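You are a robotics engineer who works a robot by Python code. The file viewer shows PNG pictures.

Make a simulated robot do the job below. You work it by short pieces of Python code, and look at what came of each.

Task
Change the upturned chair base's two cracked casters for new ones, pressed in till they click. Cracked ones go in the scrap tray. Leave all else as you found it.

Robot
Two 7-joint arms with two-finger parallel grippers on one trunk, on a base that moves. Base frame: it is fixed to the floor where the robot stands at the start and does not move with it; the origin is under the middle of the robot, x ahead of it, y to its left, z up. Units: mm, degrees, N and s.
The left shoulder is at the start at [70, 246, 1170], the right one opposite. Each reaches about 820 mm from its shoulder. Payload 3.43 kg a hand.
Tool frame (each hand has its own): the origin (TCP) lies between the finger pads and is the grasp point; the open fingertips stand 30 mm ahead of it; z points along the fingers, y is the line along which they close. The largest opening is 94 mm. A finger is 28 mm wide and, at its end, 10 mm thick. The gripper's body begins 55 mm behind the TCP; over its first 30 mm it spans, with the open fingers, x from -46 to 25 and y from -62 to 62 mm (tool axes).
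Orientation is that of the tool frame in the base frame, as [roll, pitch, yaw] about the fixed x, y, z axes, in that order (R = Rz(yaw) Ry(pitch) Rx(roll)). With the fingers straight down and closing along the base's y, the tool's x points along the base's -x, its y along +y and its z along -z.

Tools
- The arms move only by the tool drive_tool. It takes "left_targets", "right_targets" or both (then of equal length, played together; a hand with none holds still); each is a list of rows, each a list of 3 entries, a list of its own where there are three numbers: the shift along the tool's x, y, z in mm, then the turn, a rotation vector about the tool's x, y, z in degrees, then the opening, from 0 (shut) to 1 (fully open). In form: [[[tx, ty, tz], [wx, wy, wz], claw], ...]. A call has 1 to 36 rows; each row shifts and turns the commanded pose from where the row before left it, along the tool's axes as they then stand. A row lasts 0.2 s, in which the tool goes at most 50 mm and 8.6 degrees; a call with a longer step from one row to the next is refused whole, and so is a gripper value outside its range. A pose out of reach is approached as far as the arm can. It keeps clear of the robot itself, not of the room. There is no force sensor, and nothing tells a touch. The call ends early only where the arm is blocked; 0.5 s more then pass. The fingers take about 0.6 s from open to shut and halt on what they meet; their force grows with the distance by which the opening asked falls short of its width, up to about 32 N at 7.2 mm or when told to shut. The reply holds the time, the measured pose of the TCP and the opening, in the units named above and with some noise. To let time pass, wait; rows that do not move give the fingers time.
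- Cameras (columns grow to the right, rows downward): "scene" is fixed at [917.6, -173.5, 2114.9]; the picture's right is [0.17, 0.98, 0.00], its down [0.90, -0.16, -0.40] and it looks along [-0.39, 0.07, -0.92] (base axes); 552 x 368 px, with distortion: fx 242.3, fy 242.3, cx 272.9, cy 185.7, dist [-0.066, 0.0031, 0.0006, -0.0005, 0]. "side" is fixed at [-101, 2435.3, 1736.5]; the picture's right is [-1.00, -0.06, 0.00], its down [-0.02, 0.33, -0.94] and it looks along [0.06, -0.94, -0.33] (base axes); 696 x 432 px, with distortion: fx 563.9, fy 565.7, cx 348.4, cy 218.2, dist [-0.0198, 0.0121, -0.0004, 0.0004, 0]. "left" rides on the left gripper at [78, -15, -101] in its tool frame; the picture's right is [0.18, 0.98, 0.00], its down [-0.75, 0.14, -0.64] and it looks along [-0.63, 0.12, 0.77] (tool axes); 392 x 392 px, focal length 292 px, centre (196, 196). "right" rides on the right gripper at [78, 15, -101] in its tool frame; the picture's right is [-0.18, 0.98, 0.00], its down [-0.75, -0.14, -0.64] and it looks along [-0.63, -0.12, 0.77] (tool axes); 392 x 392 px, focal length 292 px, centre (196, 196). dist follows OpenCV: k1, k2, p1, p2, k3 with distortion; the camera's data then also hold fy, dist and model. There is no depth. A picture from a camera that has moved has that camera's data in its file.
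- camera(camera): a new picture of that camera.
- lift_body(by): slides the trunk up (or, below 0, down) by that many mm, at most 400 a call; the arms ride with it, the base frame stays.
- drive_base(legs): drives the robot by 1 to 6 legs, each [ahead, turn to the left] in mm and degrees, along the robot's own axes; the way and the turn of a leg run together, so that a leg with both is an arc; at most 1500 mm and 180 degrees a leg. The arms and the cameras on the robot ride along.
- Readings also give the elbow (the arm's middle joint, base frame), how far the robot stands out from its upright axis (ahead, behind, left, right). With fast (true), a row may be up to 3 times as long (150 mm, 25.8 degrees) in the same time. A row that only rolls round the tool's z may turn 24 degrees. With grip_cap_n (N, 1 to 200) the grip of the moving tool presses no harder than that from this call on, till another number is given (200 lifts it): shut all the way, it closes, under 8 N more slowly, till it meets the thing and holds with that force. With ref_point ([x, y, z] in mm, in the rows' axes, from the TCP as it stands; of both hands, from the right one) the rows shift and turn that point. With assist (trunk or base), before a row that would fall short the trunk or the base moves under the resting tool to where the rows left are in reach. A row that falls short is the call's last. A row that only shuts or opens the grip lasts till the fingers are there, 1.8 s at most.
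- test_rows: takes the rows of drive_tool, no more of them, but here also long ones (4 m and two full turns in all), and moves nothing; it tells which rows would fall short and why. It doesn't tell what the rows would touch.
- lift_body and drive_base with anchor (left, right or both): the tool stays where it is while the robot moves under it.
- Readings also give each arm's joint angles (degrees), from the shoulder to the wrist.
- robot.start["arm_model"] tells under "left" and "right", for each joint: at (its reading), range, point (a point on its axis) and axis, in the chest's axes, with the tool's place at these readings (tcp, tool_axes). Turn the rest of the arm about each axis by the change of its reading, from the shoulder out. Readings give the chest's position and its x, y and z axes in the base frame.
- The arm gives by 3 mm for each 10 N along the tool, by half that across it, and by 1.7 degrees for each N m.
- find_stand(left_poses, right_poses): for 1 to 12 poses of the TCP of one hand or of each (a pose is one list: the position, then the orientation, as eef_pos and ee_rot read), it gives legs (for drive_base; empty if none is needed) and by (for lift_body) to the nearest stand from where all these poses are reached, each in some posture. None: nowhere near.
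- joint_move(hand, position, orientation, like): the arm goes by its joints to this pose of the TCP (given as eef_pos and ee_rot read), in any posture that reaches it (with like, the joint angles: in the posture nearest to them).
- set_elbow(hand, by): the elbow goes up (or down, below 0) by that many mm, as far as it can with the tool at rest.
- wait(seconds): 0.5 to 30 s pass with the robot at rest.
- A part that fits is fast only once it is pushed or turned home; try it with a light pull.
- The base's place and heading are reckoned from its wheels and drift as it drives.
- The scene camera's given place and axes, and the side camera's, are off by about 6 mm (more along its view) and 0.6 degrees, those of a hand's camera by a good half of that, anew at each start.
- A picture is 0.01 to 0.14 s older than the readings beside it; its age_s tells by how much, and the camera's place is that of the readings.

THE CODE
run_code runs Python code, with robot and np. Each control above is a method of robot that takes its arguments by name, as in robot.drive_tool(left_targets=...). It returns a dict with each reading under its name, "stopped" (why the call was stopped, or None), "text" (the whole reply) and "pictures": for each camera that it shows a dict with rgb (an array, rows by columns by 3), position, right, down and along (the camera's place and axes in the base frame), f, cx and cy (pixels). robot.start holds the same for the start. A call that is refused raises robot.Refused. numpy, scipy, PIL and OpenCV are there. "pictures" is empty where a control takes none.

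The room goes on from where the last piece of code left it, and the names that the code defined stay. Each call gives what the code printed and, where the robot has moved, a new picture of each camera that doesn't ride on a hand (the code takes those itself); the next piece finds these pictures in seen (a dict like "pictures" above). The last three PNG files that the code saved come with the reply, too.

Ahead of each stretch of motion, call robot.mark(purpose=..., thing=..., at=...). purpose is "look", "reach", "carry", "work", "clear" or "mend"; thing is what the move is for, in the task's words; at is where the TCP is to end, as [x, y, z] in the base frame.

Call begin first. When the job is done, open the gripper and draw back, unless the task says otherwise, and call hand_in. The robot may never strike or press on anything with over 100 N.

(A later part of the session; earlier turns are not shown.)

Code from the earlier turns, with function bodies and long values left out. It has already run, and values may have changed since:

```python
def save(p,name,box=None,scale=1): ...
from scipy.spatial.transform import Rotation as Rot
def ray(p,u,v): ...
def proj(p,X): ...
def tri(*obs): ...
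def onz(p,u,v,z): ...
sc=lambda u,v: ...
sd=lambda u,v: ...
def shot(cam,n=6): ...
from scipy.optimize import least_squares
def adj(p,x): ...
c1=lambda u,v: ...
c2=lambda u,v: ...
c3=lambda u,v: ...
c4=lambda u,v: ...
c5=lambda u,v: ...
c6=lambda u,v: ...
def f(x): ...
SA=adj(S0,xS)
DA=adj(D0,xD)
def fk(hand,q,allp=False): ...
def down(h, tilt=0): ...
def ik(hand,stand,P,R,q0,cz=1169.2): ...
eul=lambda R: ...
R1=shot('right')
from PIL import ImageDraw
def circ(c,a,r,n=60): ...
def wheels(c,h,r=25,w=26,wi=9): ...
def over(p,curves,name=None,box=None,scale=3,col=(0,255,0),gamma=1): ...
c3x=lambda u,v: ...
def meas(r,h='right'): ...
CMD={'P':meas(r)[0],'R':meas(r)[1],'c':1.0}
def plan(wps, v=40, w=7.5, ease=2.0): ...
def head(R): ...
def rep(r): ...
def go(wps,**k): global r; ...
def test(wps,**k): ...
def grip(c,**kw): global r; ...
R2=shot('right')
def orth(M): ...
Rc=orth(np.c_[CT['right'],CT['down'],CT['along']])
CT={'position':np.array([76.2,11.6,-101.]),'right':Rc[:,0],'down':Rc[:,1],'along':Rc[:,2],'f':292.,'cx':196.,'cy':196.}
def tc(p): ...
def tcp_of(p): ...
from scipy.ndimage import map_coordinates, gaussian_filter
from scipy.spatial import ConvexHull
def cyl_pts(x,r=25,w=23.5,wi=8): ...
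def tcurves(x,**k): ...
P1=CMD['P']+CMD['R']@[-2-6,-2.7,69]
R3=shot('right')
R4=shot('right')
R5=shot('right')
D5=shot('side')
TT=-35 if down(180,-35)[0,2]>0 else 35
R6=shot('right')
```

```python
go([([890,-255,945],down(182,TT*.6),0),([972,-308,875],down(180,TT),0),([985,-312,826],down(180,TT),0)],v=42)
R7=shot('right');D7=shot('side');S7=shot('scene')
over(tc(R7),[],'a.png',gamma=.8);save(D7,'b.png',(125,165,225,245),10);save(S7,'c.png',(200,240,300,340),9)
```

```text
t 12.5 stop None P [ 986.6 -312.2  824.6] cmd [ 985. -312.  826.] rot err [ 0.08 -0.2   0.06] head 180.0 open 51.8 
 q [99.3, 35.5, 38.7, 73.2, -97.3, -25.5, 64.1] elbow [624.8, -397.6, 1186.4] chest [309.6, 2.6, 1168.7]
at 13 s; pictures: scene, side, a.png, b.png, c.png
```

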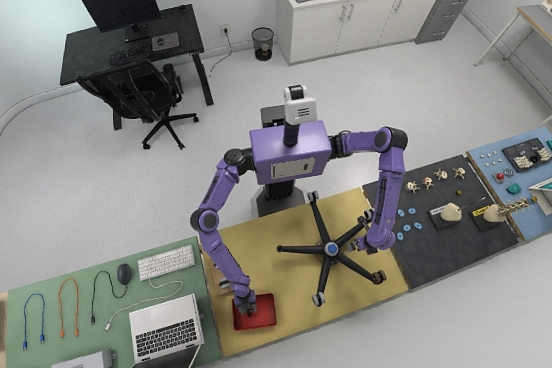

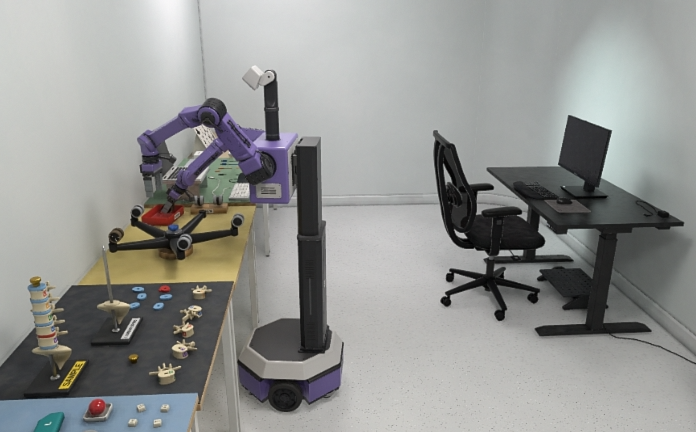

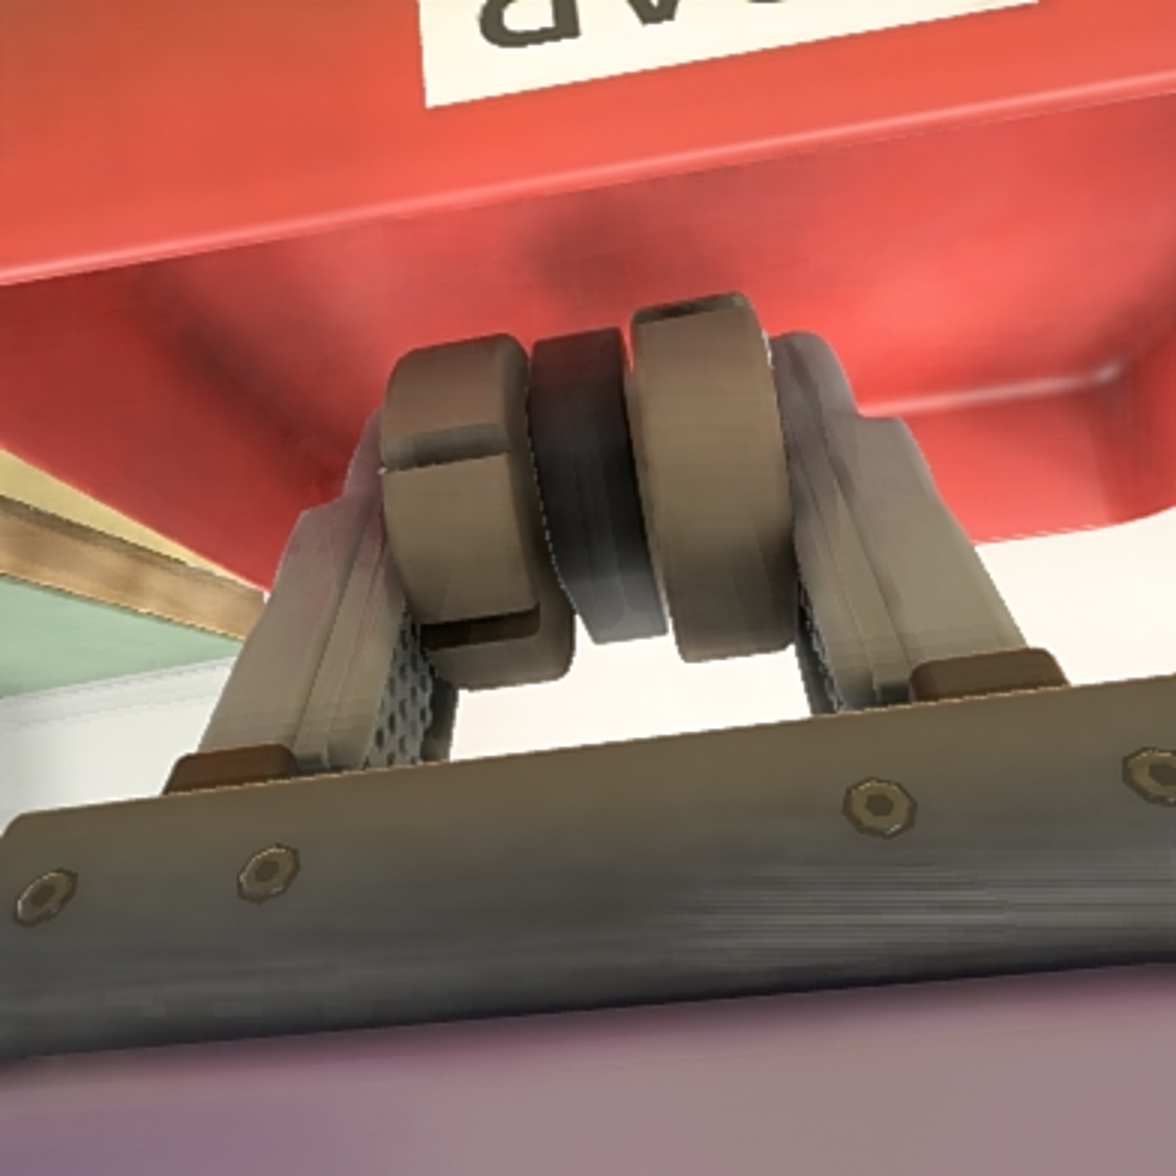

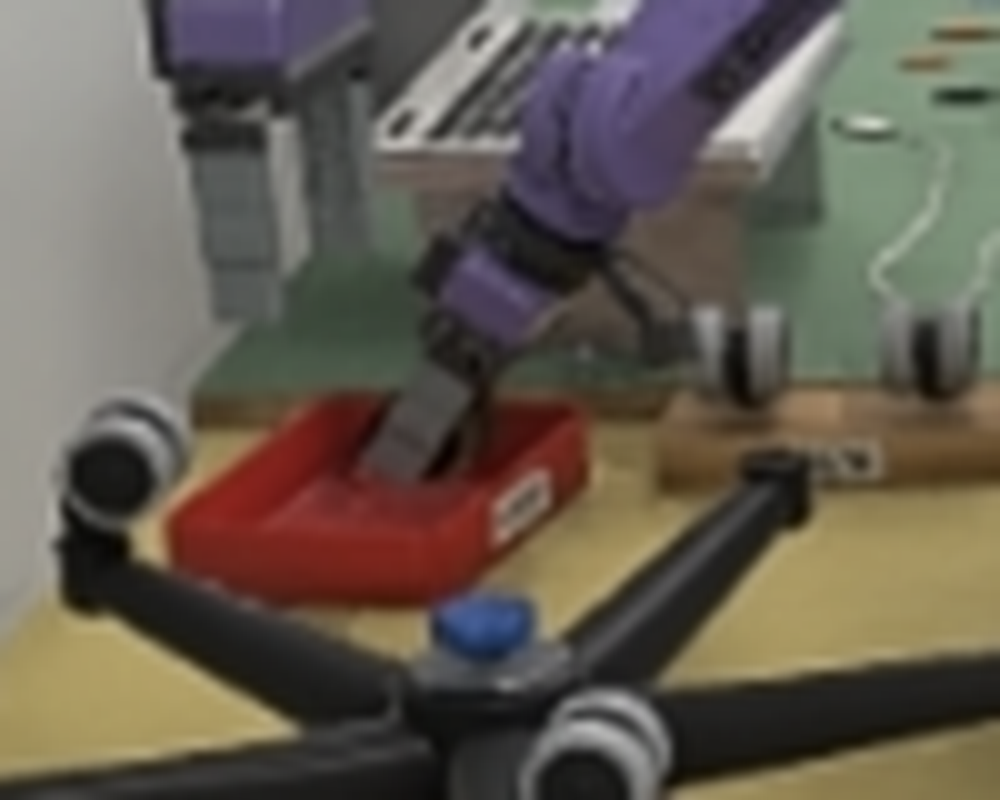

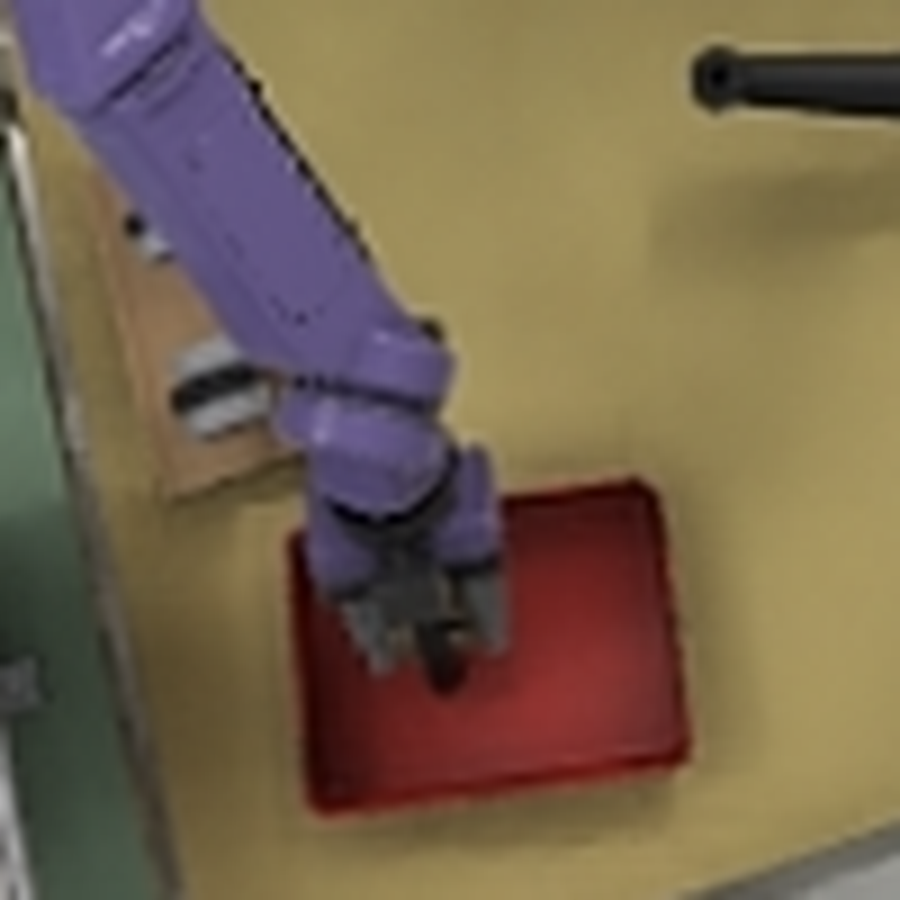

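```python
print('laptop',tri((SA,196,294),(DA,125+753/10,165+155/10)))
go([(CMD['P']+[0,0,-4],CMD['R'],0)],ease=0)
robot.mark(purpose='clear',thing='cracked caster in the scrap tray',at=[965,-315,895])
grip(0.8)
wp=[([965,-315,890],down(186,TT*.85),0.85),([860,-375,930],down(232,TT*.35),0.85),([751,-430,905],down(280),0.85)]
test(wp+[([751,-430,833],down(280),0.85)])
robot.mark(purpose='reach',thing='new caster',at=[751,-430,833])
go(wp,v=42,w=8.2)
R8=shot('right');S8=shot('scene')
over(tc(R8),tcurves([-3,0,75,0,0]),'a.png',gamma=.8);save(S8,'c.png',(200,240,300,340),9)
```

```text
laptop (array([ 877.7, -535.1,  902.5]), [4.8, 4.8])
t 13.1 stop None P [ 985.5 -311.4  820. ] cmd [ 985. -312.  822.] rot err [ 0.16 -0.    0.01] head 179.9 open 51.8 
 q [98.7, 35.2, 38.6, 72.6, -97.4, -25.0, 64.1] elbow [626.7, -392.9, 1182.7] chest [309.6, 2.6, 1168.7]
t 13.7 stop None P [ 985.7 -311.4  819.9] cmd [ 985. -312.  822.] rot err [ 0.16 -0.    0.01] head 179.9 open 74.7 
 q [98.6, 35.1, 38.7, 72.4, -97.2, -24.9, 64.0] elbow [626.7, -392.9, 1182.7] chest [309.4, 2.7, 1168.7]
19 every row is in reach
t 17.5 stop None P [ 753.9 -430.   901.6] cmd [ 751. -430.  905.] rot err [0.06 0.21 0.  ] head 280.0 open 79.6 
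 q [120.1, 81.3, 45.3, 105.9, -63.5, -88.9, -51.1] elbow [442.3, -527.8, 1183.9] chest [309.3, 2.7, 1168.8]
at 17 s; pictures: scene, side, a.png, c.png
```

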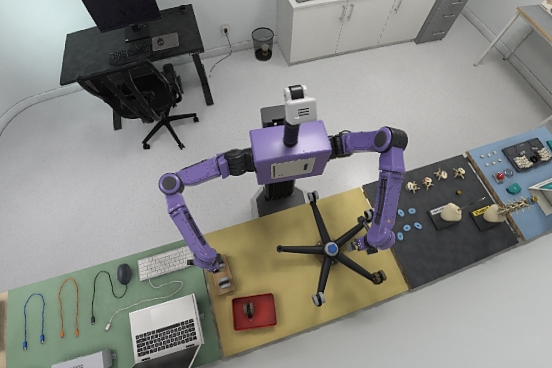

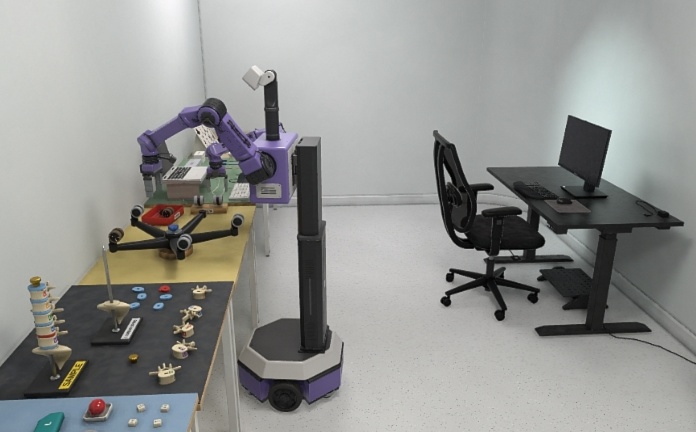

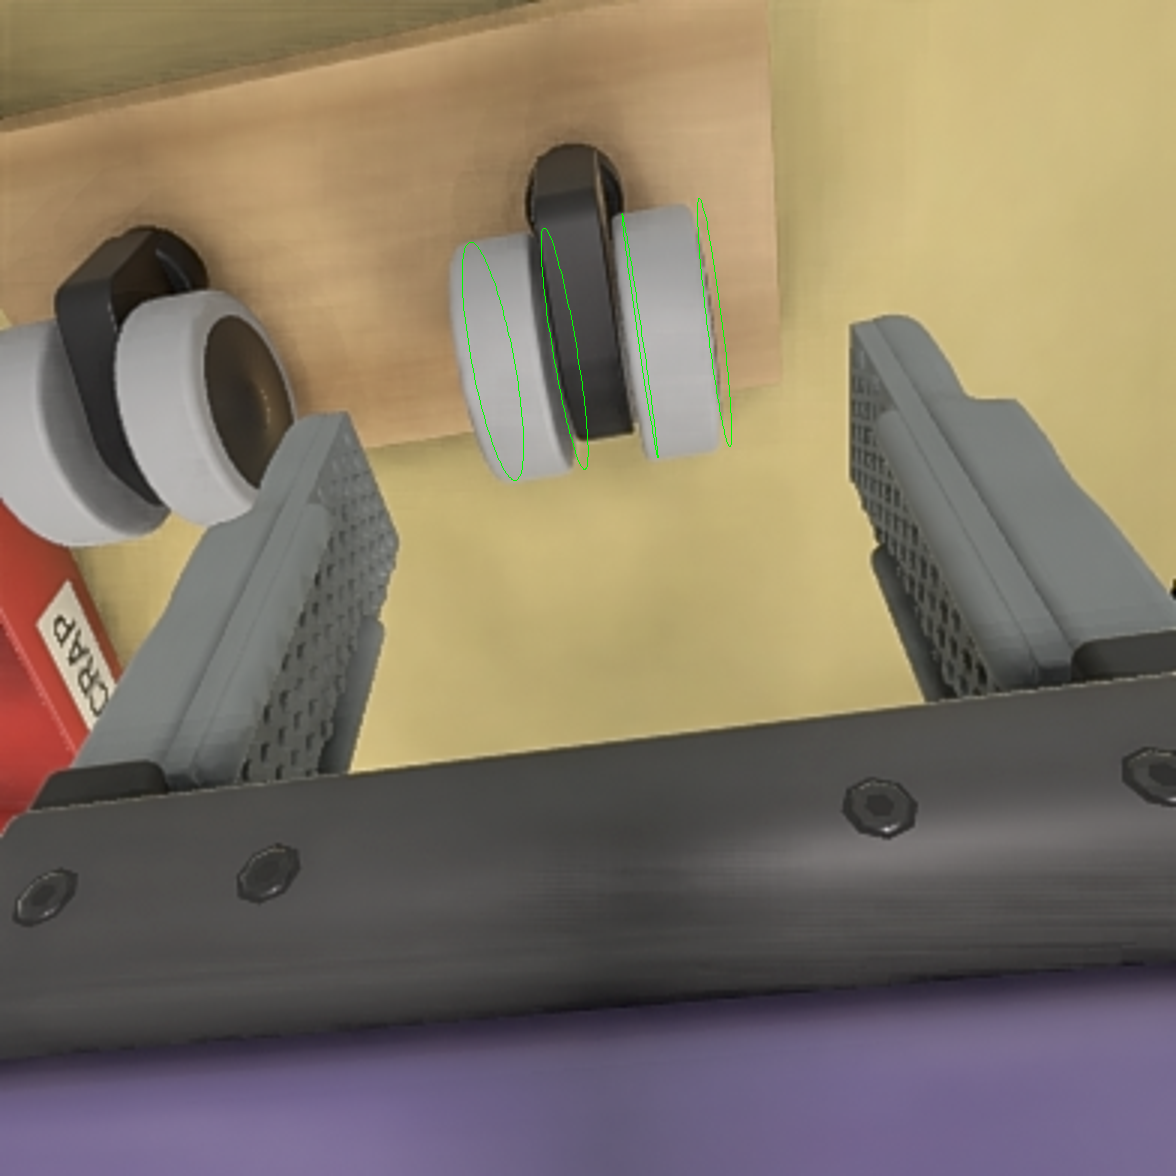

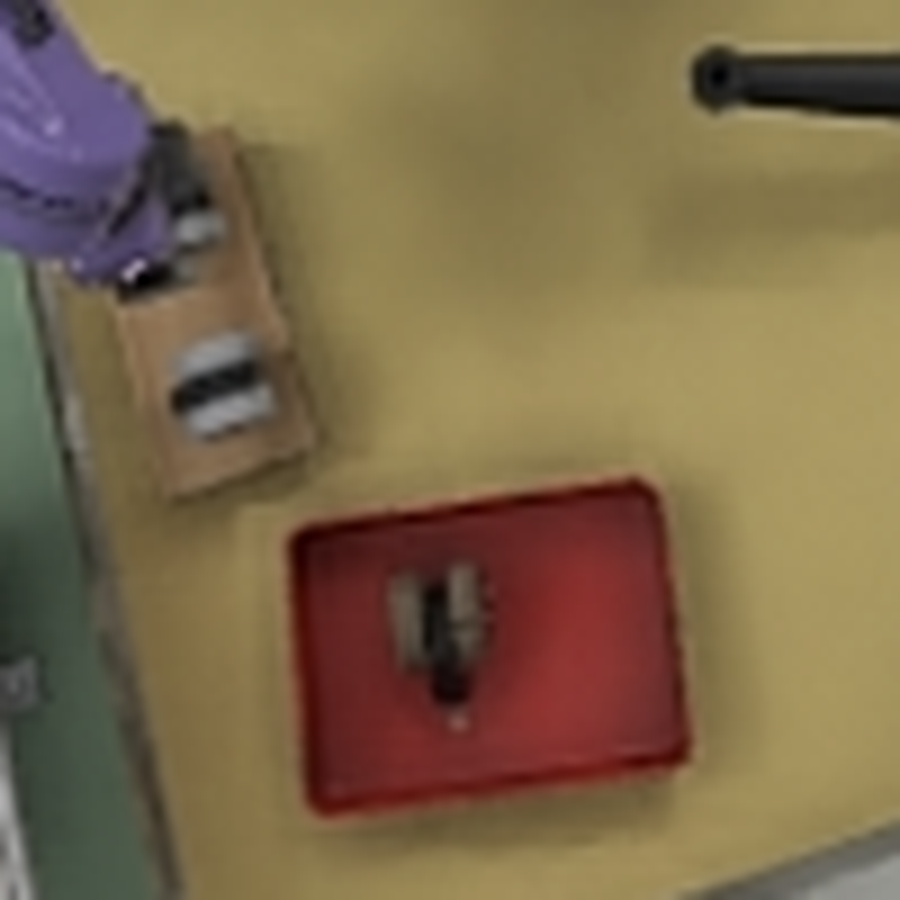

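```python
def wheel_cloud(x,s,r=25,w=23.3,wi=8,fl=1.5):
    c=np.array(x[:3]);a=Rot.from_euler('xz',[x[4],x[3]],degrees=True).apply([0,1,0]);o=[]
    for t in np.linspace(0,np.pi/2,4):
        rr=r-fl+fl*np.cos(t)
        o.append(circ(c+s*(w-fl+fl*np.sin(t))*a,a,rr,90)[:-1]);o.append(circ(c+s*(wi+fl-fl*np.sin(t))*a,a,rr,90)[:-1])
    return np.vstack(o)
def hull2(p,X):
    uv=proj(p,X);return uv[ConvexHull(uv).vertices]
def sdist(H,q):
    # signed distance of points to a convex polygon (ccw)
    e=np.roll(H,-1,0)-H;n=np.c_[e[:,1],-e[:,0]];n/=np.linalg.norm(n,axis=1)[:,None]+1e-12
    return np.max(np.einsum('ijk,jk->ij',q[:,None]-H[None],n),1)
def resamp(H,step=1.5):
    C=np.r_[H,H[:1]];L=np.r_[0,np.cumsum(np.linalg.norm(np.diff(C,axis=0),axis=1))];s=np.arange(0,L[-1],step)
    q=np.c_[np.interp(s,L,C[:,0]),np.interp(s,L,C[:,1])];t=np.roll(q,-1,0)-np.roll(q,1,0);n=np.c_[t[:,1],-t[:,0]];return q,n/np.linalg.norm(n,axis=1)[:,None]
def edges(img,q,n,rng=4,thr=6):
    t=np.arange(-rng,rng+.01,.1);out=[];ok=[]
    for a,b in zip(q,n):
        pp=a+t[:,None]*b
        v=np.stack([map_coordinates(img[...,k],[pp[:,1],pp[:,0]],order=3,prefilter=False,mode='nearest') for k in range(img.shape[2])],1)
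        g=np.linalg.norm(np.gradient(v,.1,axis=0),axis=1);i=g.argmax();out.append(pp[i]);ok.append(g[i]>thr and 1<i<len(t)-2)
    return np.array(out),np.array(ok)
def fit_wheels(p,x0,free=(0,1,2,3),show=None,sel=None,**k):
    p=tc(p) if 'age_s' in p else p;img=p['rgb'].astype(float);x=np.array(x0,float);free=list(free)
    for rng in(4,2.5,1.5,1.5):
        E=[]
        for s in(-1,1):
            q,n=resamp(hull2(p,wheel_cloud(x,s,**k)))
            m=(n[:,0]*s>-0.45)
            if sel: m&=sel(q)
            e,ok=edges(img,q[m],n[m],rng);E.append(e[ok])
        def f(z):
            y=x.copy();y[free]=z;return np.concatenate([sdist(hull2(p,wheel_cloud(y,s,**k)),e) for s,e in zip((-1,1),E)])
        s_=least_squares(f,x[free],loss='cauchy',f_scale=.3,diff_step=None);x[free]=s_.x
    print('fit',x.round(2),'med res',np.median(np.abs(s_.fun)).round(2),len(s_.fun))
    if show:
        e=np.vstack(E);b=tuple(np.r_[e.min(0)-12,e.max(0)+12].astype(int));sc_=1000/max(b[2]-b[0],b[3]-b[1]);im=over(p,[],None,b,sc_);d=ImageDraw.Draw(im)
        for s in(-1,1):
            H=hull2(p,wheel_cloud(x,s,**k));d.line([tuple(u) for u in(np.r_[H,H[:1]]+.5-b[:2])*sc_],fill=(0,255,0))
        for u in(e+.5-b[:2])*sc_:d.ellipse([*(u-2),*(u+2)],fill=(255,0,0))
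        im.save(show)
    return x
fit_wheels(R2,[-2,-2.7,72,0,0]);fit_wheels(R3,[6,0,3,0,0]);xA=fit_wheels(R4,[6,0,3,0,0],show='b.png');fit_wheels(R6,[6,0,3,0,0])
x8=fit_wheels(R8,[-3,-2,75,0,0],show='a.png')
for p in(R2,R3,R4,R5,R6,R8):print(tcp_of(p)[0].round(1))
```

```text
fit [-1.4  -2.38 69.1  -0.22  0.  ] med res 0.11 142
fit [ 7.39 -0.21  2.43 -0.11  0.  ] med res 0.2 201
fit [ 7.34  0.48  2.81 -0.12  0.  ] med res 0.24 183
fit [ 7.06  0.78  2.59 -1.59  0.  ] med res 0.32 199
fit [-2.32 -2.13 72.8   0.19  0.  ] med res 0.21 168
[ 718.  -109.3  983. ]
[ 727.1 -111.1  914.5]
[ 727.4 -111.3  914.8]
[ 728.2 -109.9  940. ]
[ 753.  -121.4  977.4]
[ 753.9 -428.5  903.1]
at 17 s; pictures: b.png, a.png
```

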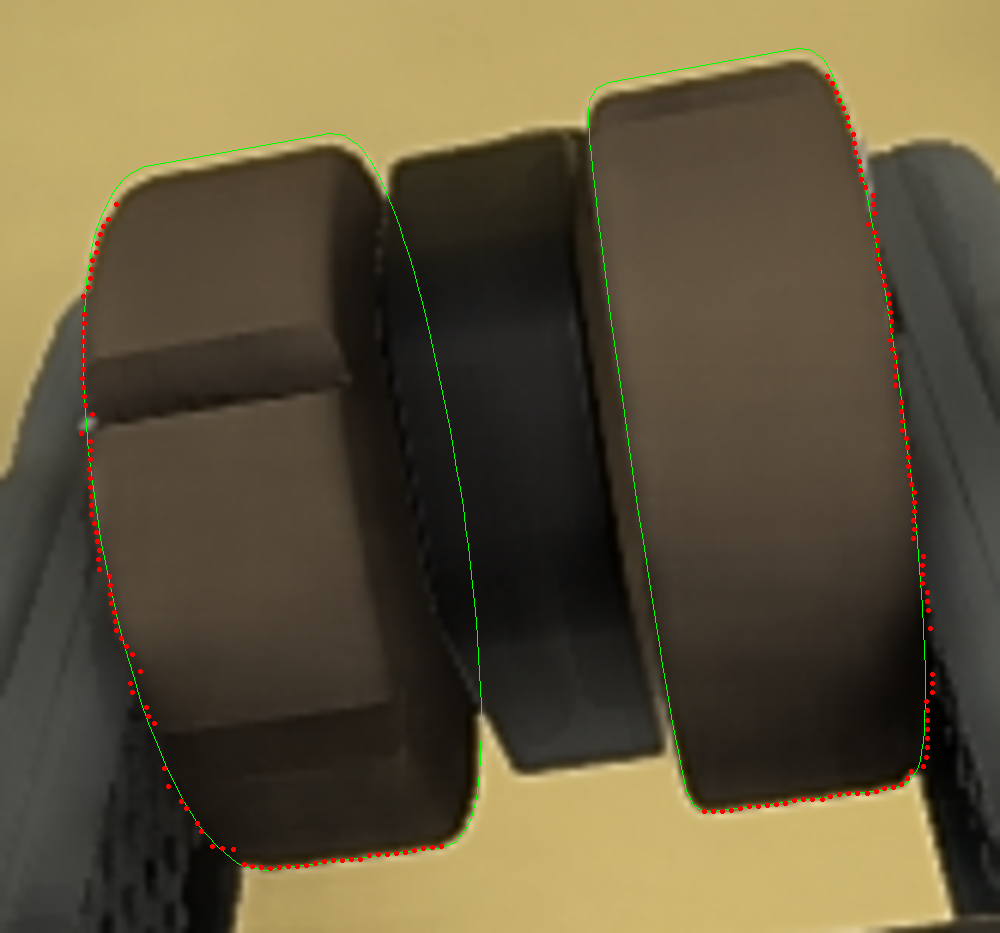

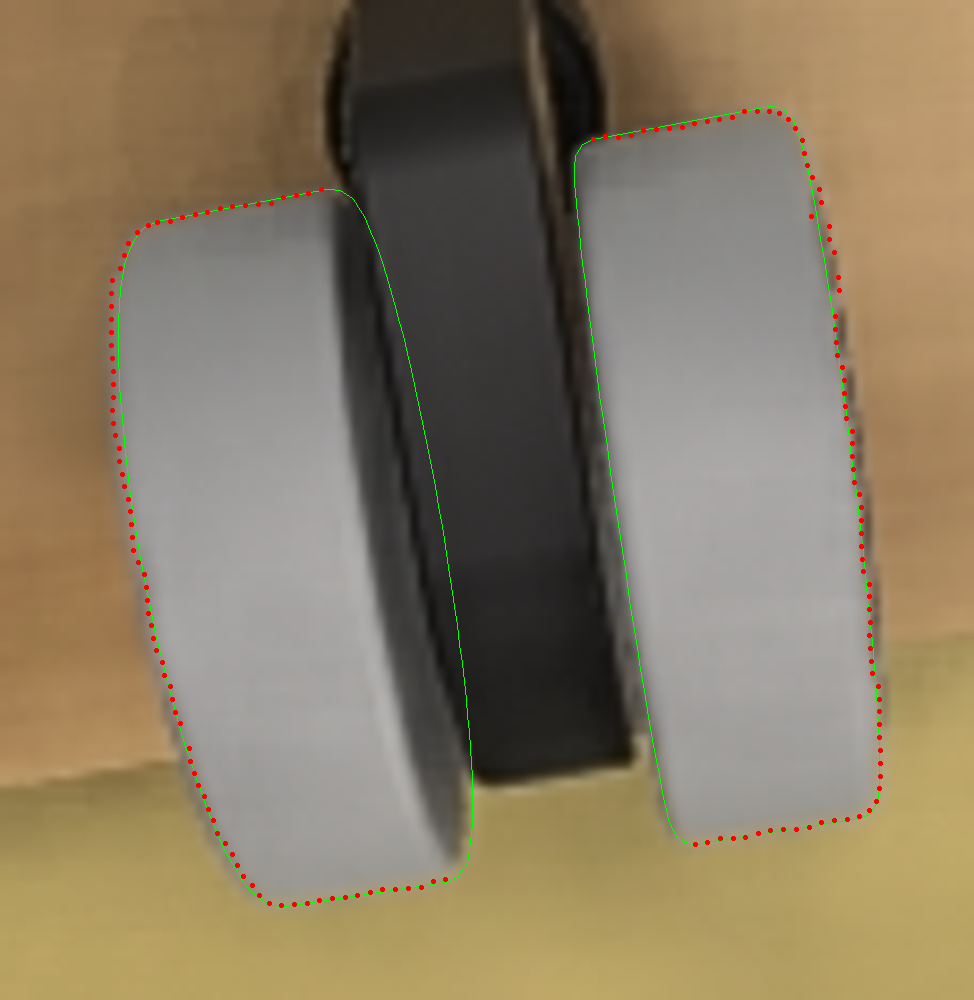

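```python
def fit_wheels(p,x0,free=(0,1,2,3),show=None,sel=None,quiet=False):
    # x = cx,cy,cz,yaw,roll,r,w
    p=tc(p) if 'age_s' in p else p;img=p['rgb'].astype(float);x=np.array(x0,float);free=list(free)
    cl=lambda y,s:wheel_cloud(y,s,r=y[5],w=y[6],wi=8.2,fl=1.8)
    for rng in(4,3,2,2):
        E=[]
        for s in(-1,1):
            q,n=resamp(hull2(p,cl(x,s)))
            m=(n[:,0]*s>-0.45)
            if sel: m&=sel(q)
            e,ok=edges(img,q[m],n[m],rng);E.append(e[ok])
        def f(z):
            y=x.copy();y[free]=z;return np.concatenate([sdist(hull2(p,cl(y,s)),e) for s,e in zip((-1,1),E)])
        s_=least_squares(f,x[free],loss='soft_l1',f_scale=.3);x[free]=s_.x
    if not quiet:print('fit',x.round(2),'med res',np.median(np.abs(s_.fun)).round(2),len(s_.fun))
    if show:
        e=np.vstack(E);b=tuple(np.r_[e.min(0)-12,e.max(0)+12].astype(int));sc_=1000/max(b[2]-b[0],b[3]-b[1]);im=over(p,[],None,b,sc_);d=ImageDraw.Draw(im)
        for s in(-1,1):
            H=hull2(p,cl(x,s));d.line([tuple(u) for u in(np.r_[H,H[:1]]+.5-b[:2])*sc_],fill=(0,255,0))
        for u in(e+.5-b[:2])*sc_:d.ellipse([*(u-2),*(u+2)],fill=(255,0,0))
        im.save(show)
    return x
F=(0,1,2,3,6)
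a=fit_wheels(R2,[-2,-2.7,72,0,0,25,24],F);b=fit_wheels(R3,[6,0,4,0,0,25,24],F);xA=fit_wheels(R4,[6,0,4,0,0,25,24],F,show='b.png');fit_wheels(R6,[6,0,4,0,0,25,24],F)
print(a[:3]-b[:3])
x8=fit_wheels(R8,[-3,-2,75,0,0,25,24],F,show='a.png')
```

```text
fit [-2.99 -2.86 74.29 -0.22  0.   25.   24.14] med res 0.1 172
fit [ 5.6  -0.51  4.21 -0.17  0.   25.   23.96] med res 0.2 254
fit [ 5.93  0.25  4.21 -0.21  0.   25.   23.91] med res 0.2 245
fit [ 5.96  0.24  4.17 -0.2   0.   25.   23.91] med res 0.2 247
[-8.5903525  -2.34514067 70.08447781]
fit [-2.61 -2.27 73.45  0.29  0.   25.   23.6 ] med res 0.2 170
at 17 s; pictures: b.png, a.png
```

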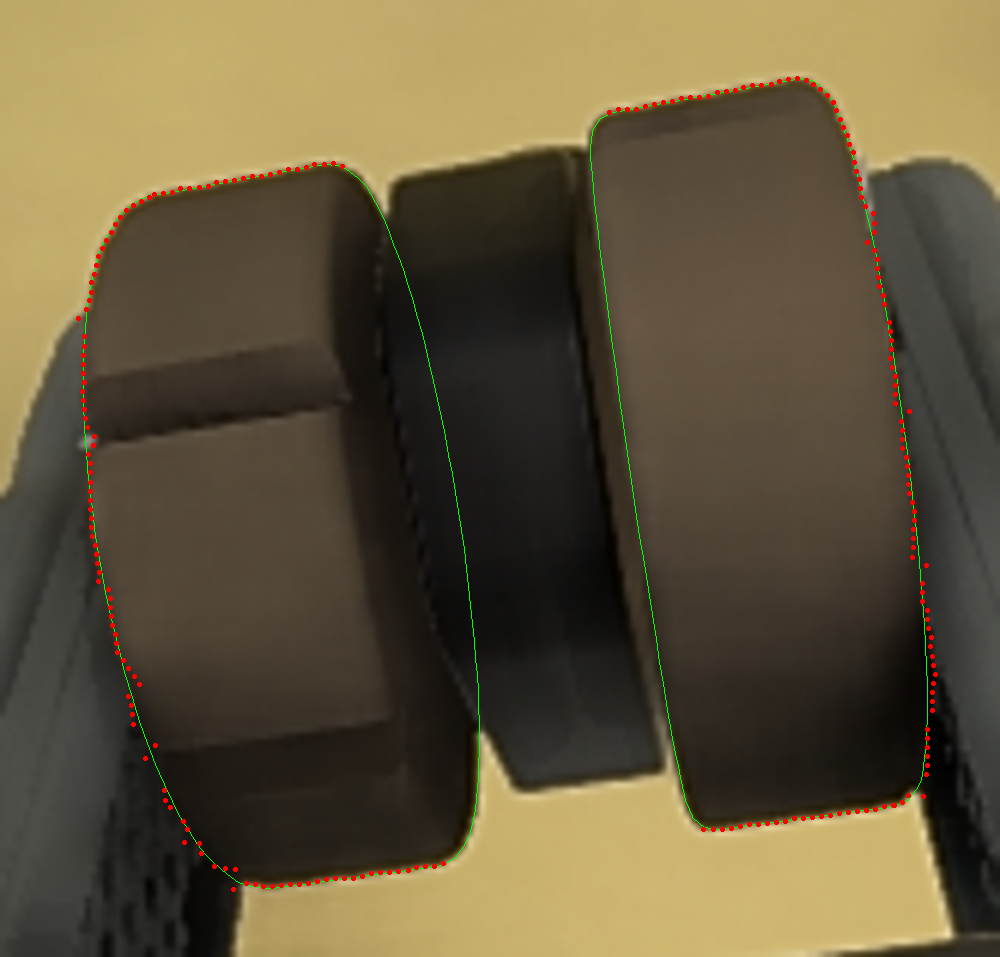

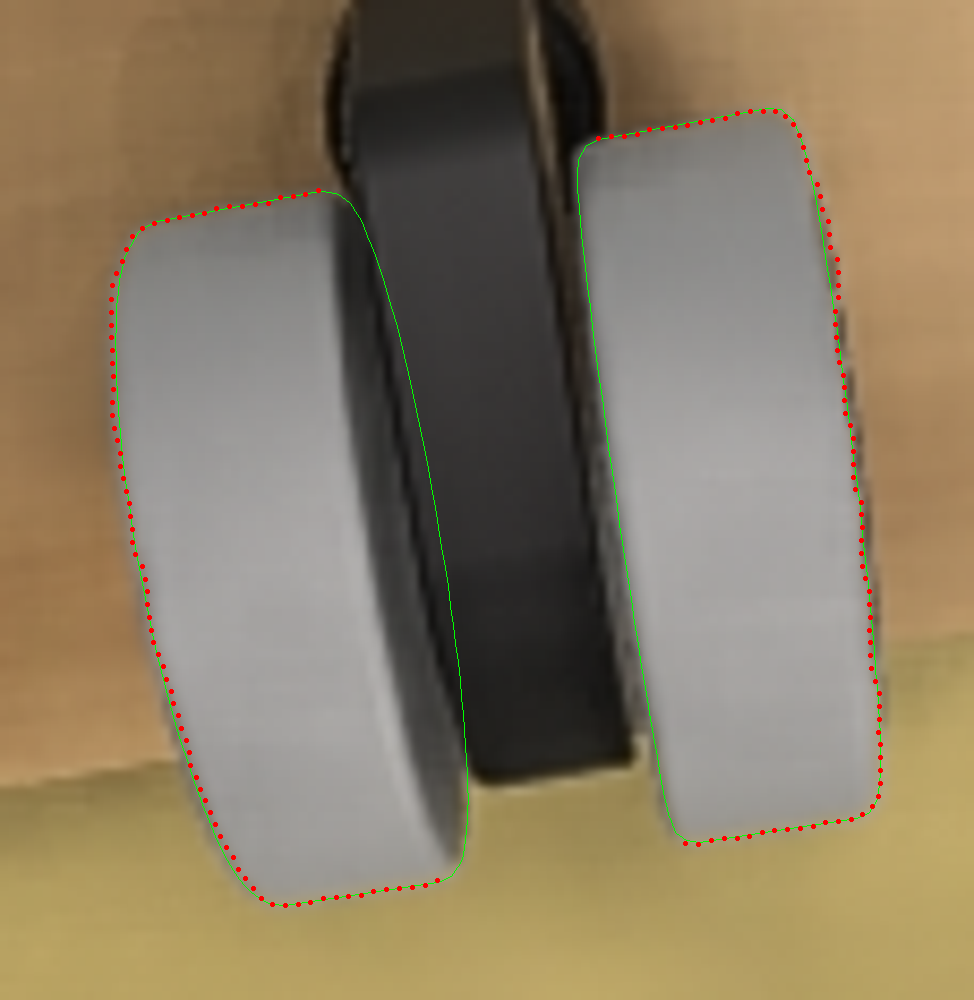

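```python
P1=CMD['P']+CMD['R']@[4.4,-2.5,70];print(P1)
go([(CMD['P']+CMD['R']@[4,-2.3,25],CMD['R'],0.8),(P1,CMD['R'],0.7)],v=25)
R9=shot('right');x9=fit_wheels(R9,[-7,0,3.5,0,0,25,24],F)
assert abs(x9[1])<2.5 and abs(x9[2]-3.5)<4
grip(0)
R10=shot('right');x10=fit_wheels(R10,x9,F);PN1=CMD['P'].copy()
over(tc(R9),[],'a.png',(100,50,300,250),5,gamma=.6);over(tc(R10),[],'b.png',(100,50,300,250),5,gamma=.6)
```

```text
[ 754.22607136 -433.89903367  835.        ]
t 19.2 stop None P [ 755.9 -433.3  832.1] cmd [ 754.2 -433.9  835. ] rot err [0.05 0.31 0.  ] head 280.0 open 66.0 
 q [107.7, 75.9, 45.6, 100.0, -69.7, -73.9, -57.0] elbow [471.6, -518.7, 1180.5] chest [310.5, 2.4, 1169.4]
fit [-6.86  0.24  2.74  0.19  0.   25.   23.63] med res 0.2 235
t 20.1 stop None P [ 756.  -433.2  832.2] cmd [ 754.2 -433.9  835. ] rot err [ 0.15  0.33 -0.1 ] head 279.9 open 51.8 
 q [107.7, 75.8, 45.6, 99.9, -69.5, -73.9, -57.1] elbow [471.6, -518.7, 1180.5] chest [310.5, 2.5, 1169.4]
fit [-6.71  0.46  2.6  -0.05  0.   25.   23.61] med res 0.2 214
at 20 s; pictures: scene, side, a.png, b.png
```

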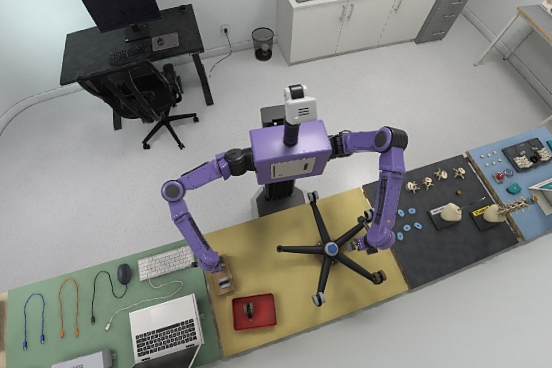

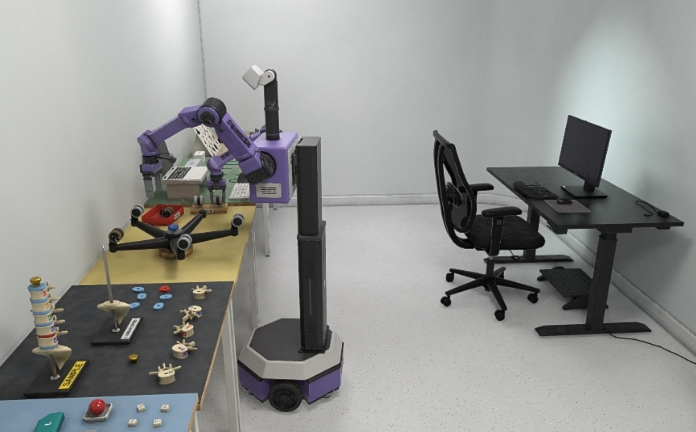

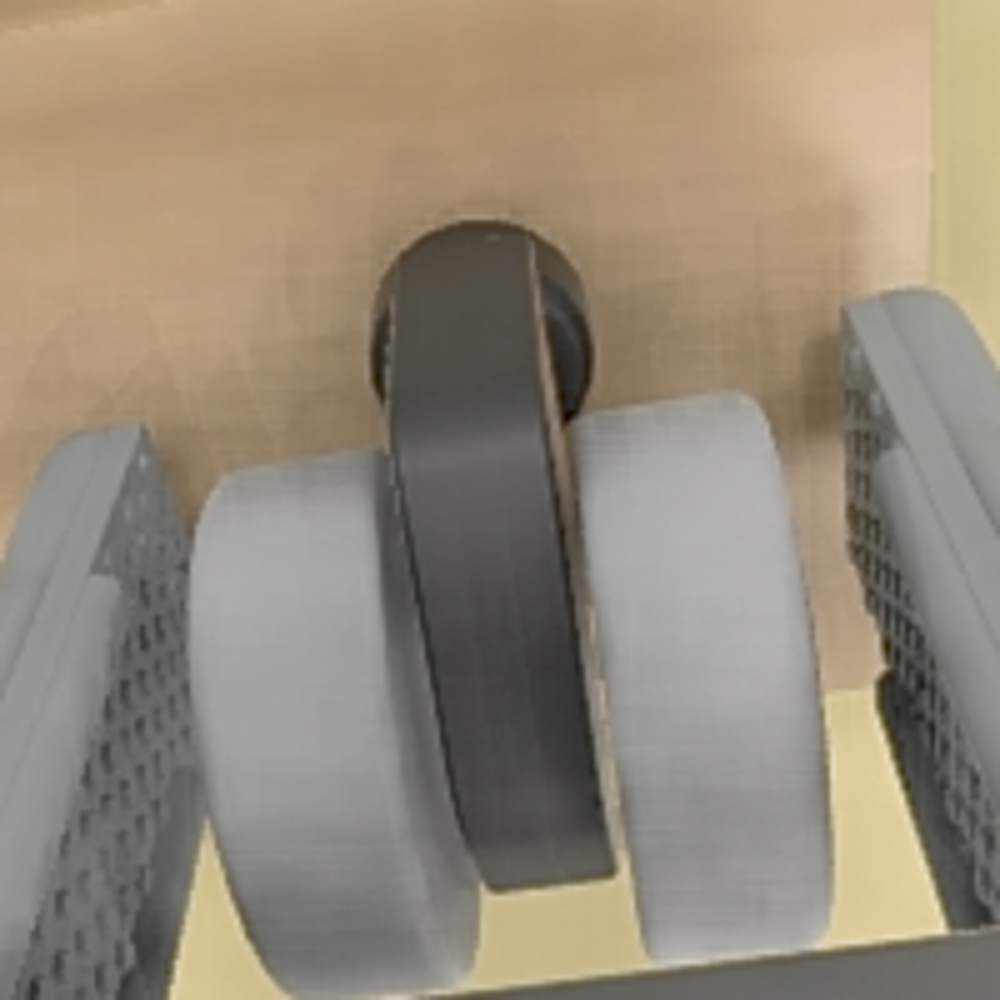

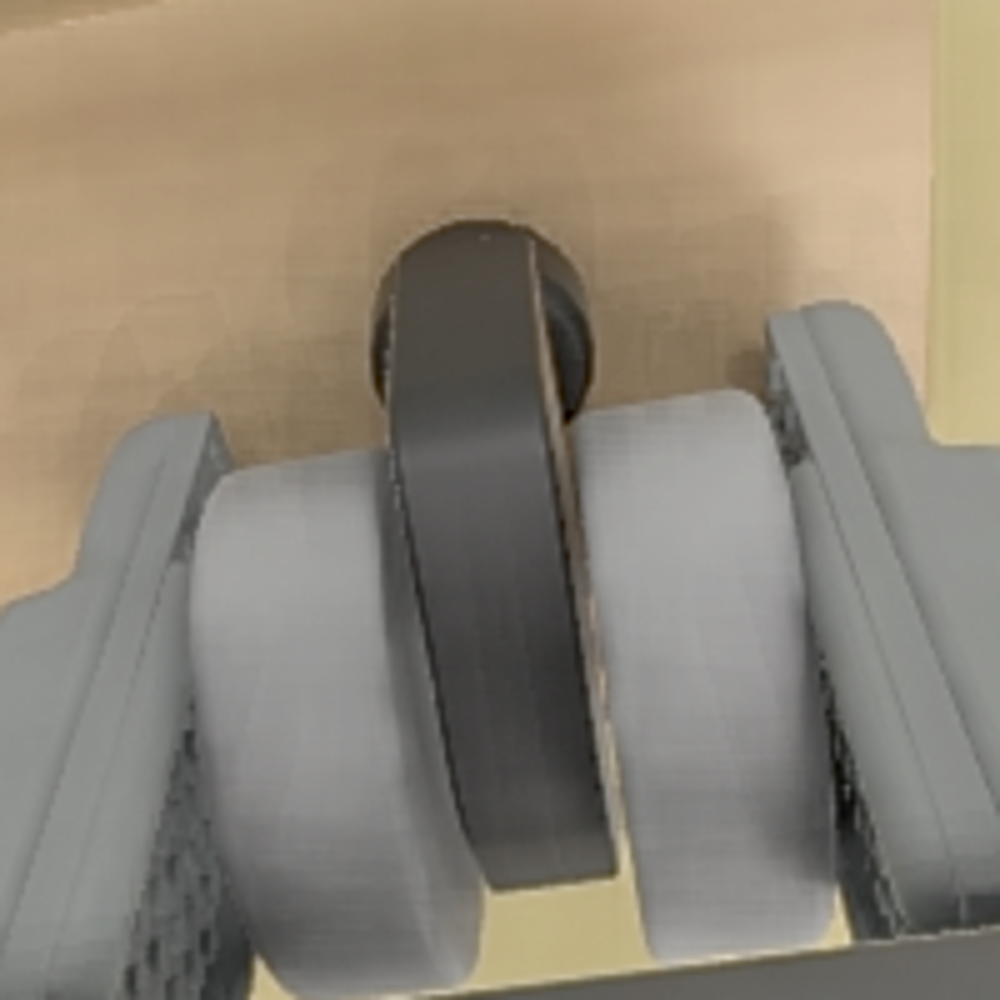

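```python
def fit_circle(p,c,r,axis=(0,0,1),free=(0,1,2),arc=None,show=None,rngs=(3,2,1.5),thr=2.5,quiet=False):
    p=tc(p) if 'age_s' in p else p;img=p['rgb'].astype(float);x=np.r_[c,r].astype(float);free=list(free)
    H=lambda y:hull2(p,circ(y[:3],axis,y[3],180)[:-1])
    for rng in rngs:
        q,n=resamp(H(x),1.0);m=np.ones(len(q),bool)
        if arc is not None:
            an=np.degrees(np.arctan2(-n[:,1],n[:,0]))%360;m=np.zeros(len(q),bool)
            for a0,a1 in arc:m|=((an-a0)%360<=(a1-a0))
        e,ok=edges(img,q[m],n[m],rng,thr);e=e[ok]
        def f(z):
            y=x.copy();y[free]=z;return sdist(H(y),e)
        s_=least_squares(f,x[free],loss='soft_l1',f_scale=.2);x[free]=s_.x
    if not quiet:print('circle',x.round(2),'res',np.median(np.abs(s_.fun)).round(2),len(e))
    if show:
        h=H(x);b=tuple(np.r_[h.min(0)-14,h.max(0)+14].astype(int));sc_=900/max(b[2]-b[0],b[3]-b[1]);im=over(p,[circ(x[:3],axis,x[3])],None,b,sc_,gamma=.6);d=ImageDraw.Draw(im)
        for u in(e+.5-b[:2])*sc_:d.ellipse([*(u-2),*(u+2)],fill=(255,0,0))
        im.save(show)
    return x
c0=onz(CT,170+435/9-.5,20+468/9-.5,100);print(c0)
s6=fit_circle(R6,c0,17,free=(0,1,3),arc=[(30,310)],show='a.png')
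s6=fit_circle(R6,s6[:3],17,arc=[(30,310)])
b6=fit_circle(R6,s6[:3]+[0,0,32],17,arc=[(50,150)],show='b.png')
b5=fit_circle(R5,[-11,0,95],17,arc=[(45,150)],show='c.png')
for p,x in((R6,s6),(R6,b6),(R5,b5)):
    P,R=tcp_of(p);print((P+R@x[:3]).round(1))
P,R=tcp_of(R4);print('wheel A',P+R@xA[:3])
```

```text
[ 13.7  14.7 100. ]
circle [ 12.87  14.43 100.    16.51] res 0.09 121
circle [ 11.01  14.52 105.89  17.  ] res 0.09 121
circle [ 10.92  14.5  136.27  17.  ] res 0.09 38
circle [-14.    -0.32  99.21  17.  ] res 0.02 43
[ 740.2 -108.1  871.5]
[ 740.2 -108.1  841.1]
[ 742.  -108.4  840.7]
wheel A [ 721.43963897 -111.76864912  910.60337401]
at 20 s; pictures: a.png, b.png, c.png
```

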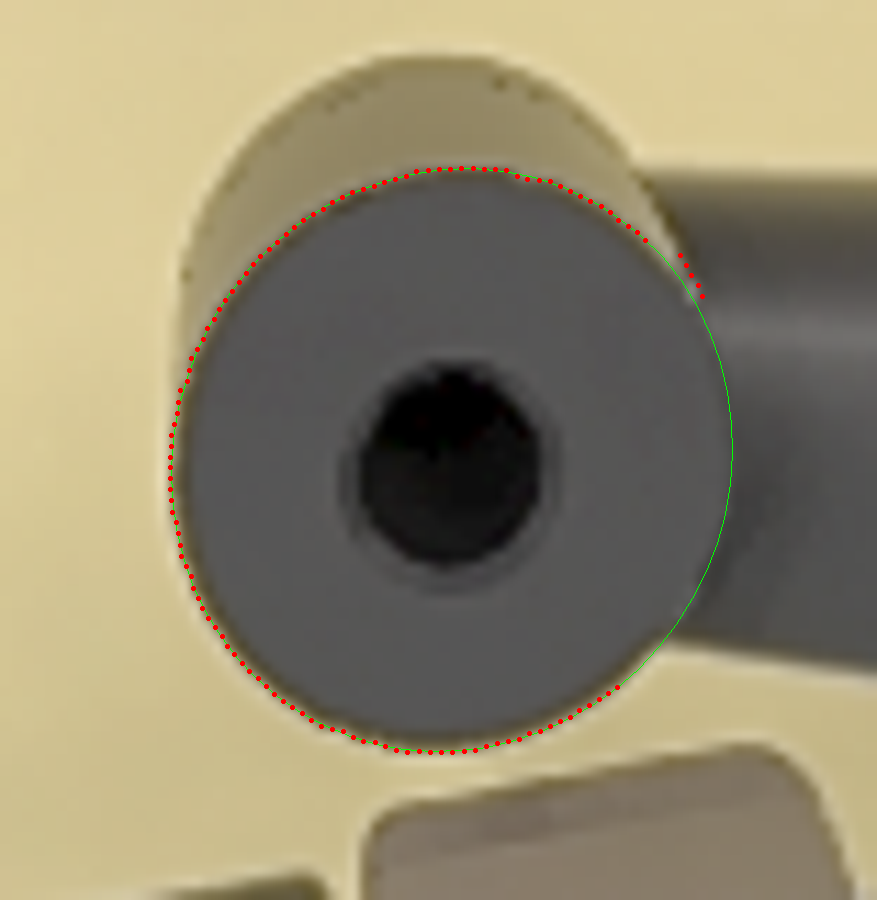

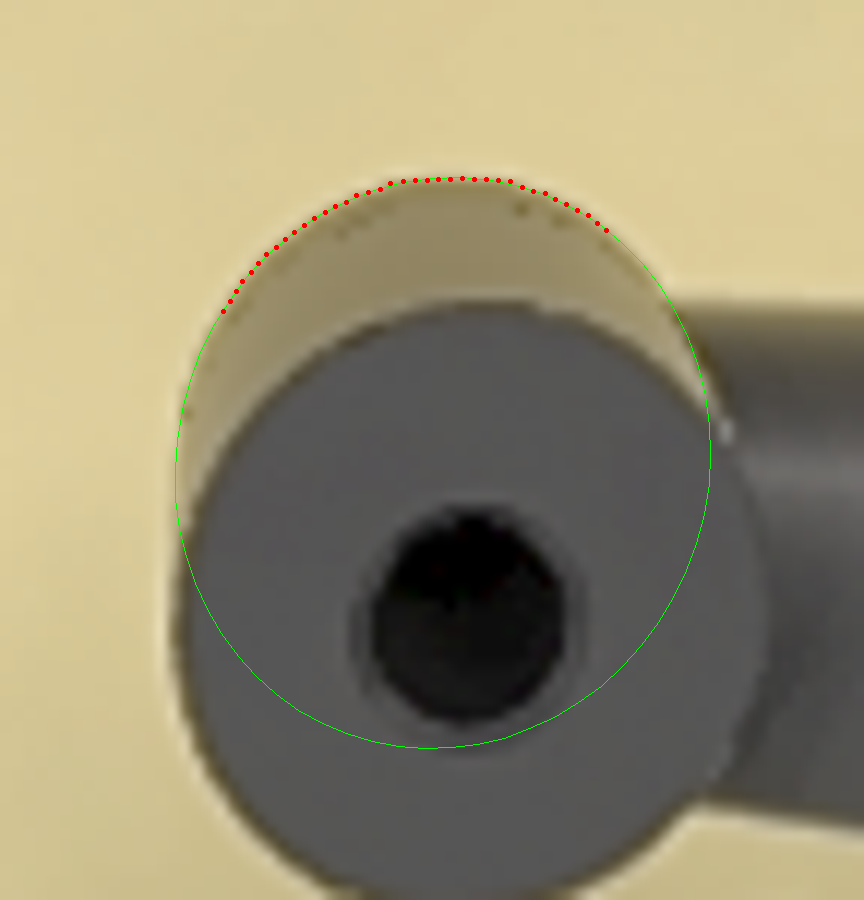

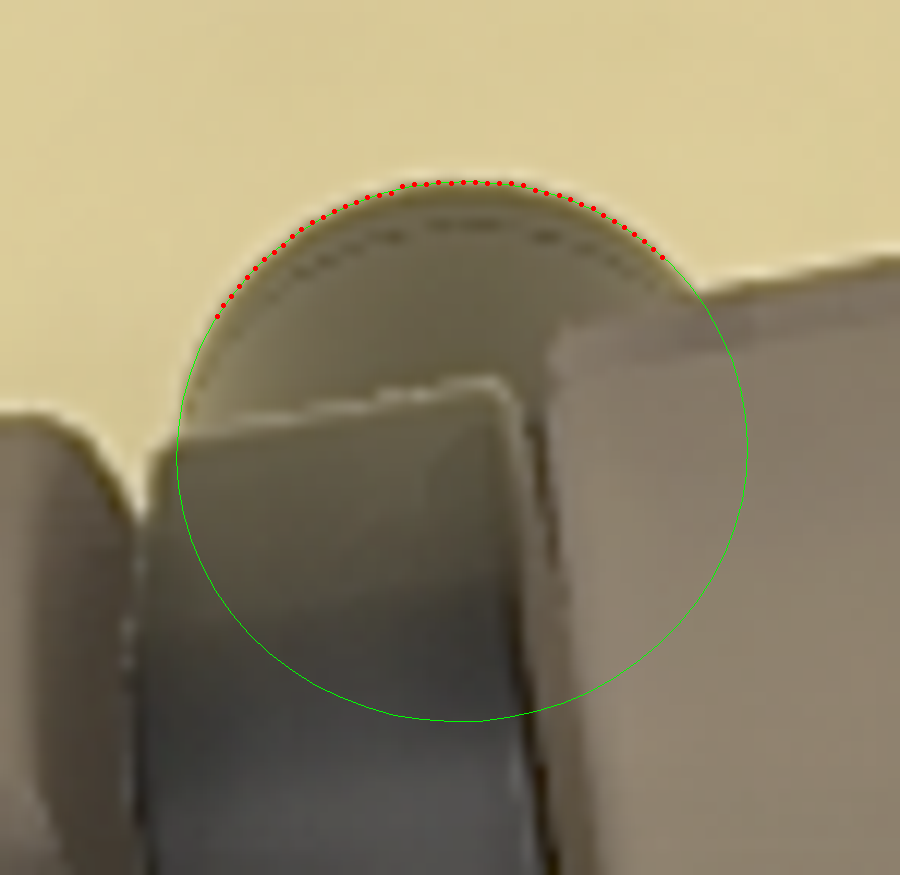

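```python
wp=[(PN1+[0,0,18],down(280),0),(PN1+[0,0,45],down(280),0),([750,-380,935],down(280),0),([741,-220,972],down(280),0),([736.8,-95.1,964],down(280),0)]
test(wp+[([736.8,-95.1,900],down(280),0)])
robot.mark(purpose='carry',thing='new caster to the empty socket',at=[738,-95,913])
rows1,e1=plan(wp[1:2],v=15,ease=0);save_=dict(CMD);CMD.update(P=e1[0]);rows2,e2=plan([(PN1+[0,8,72],down(280),0)]+wp[2:],v=40,ease=1.5);CMD.update(save_)
r=robot.drive_tool(right_targets=rows1+rows2);CMD.update(P=e2[0],R=e2[1]);rep(r)
R11=shot('right',10);x11=fit_wheels(R11,x10,F)
over(tc(R11),[],'a.png',gamma=.7);over(tc(R11),[],'b.png',(150,30,250,130),10,gamma=.55)
```

```text
14 every row is in reach
t 23.7 stop None P [738.4 -96.1 961.8] cmd [736.8 -95.1 964. ] rot err [ 0.08  0.12 -0.1 ] head 279.9 open 51.8 
 q [116.0, 33.9, 59.7, 114.5, -52.5, -80.6, -5.1] elbow [618.1, -384.9, 1271.5] chest [308.8, 2.8, 1172.1]
fit [-6.87  0.42  2.82  0.12  0.   25.   23.68] med res 0.27 228
at 24 s; pictures: scene, side, a.png, b.png
```

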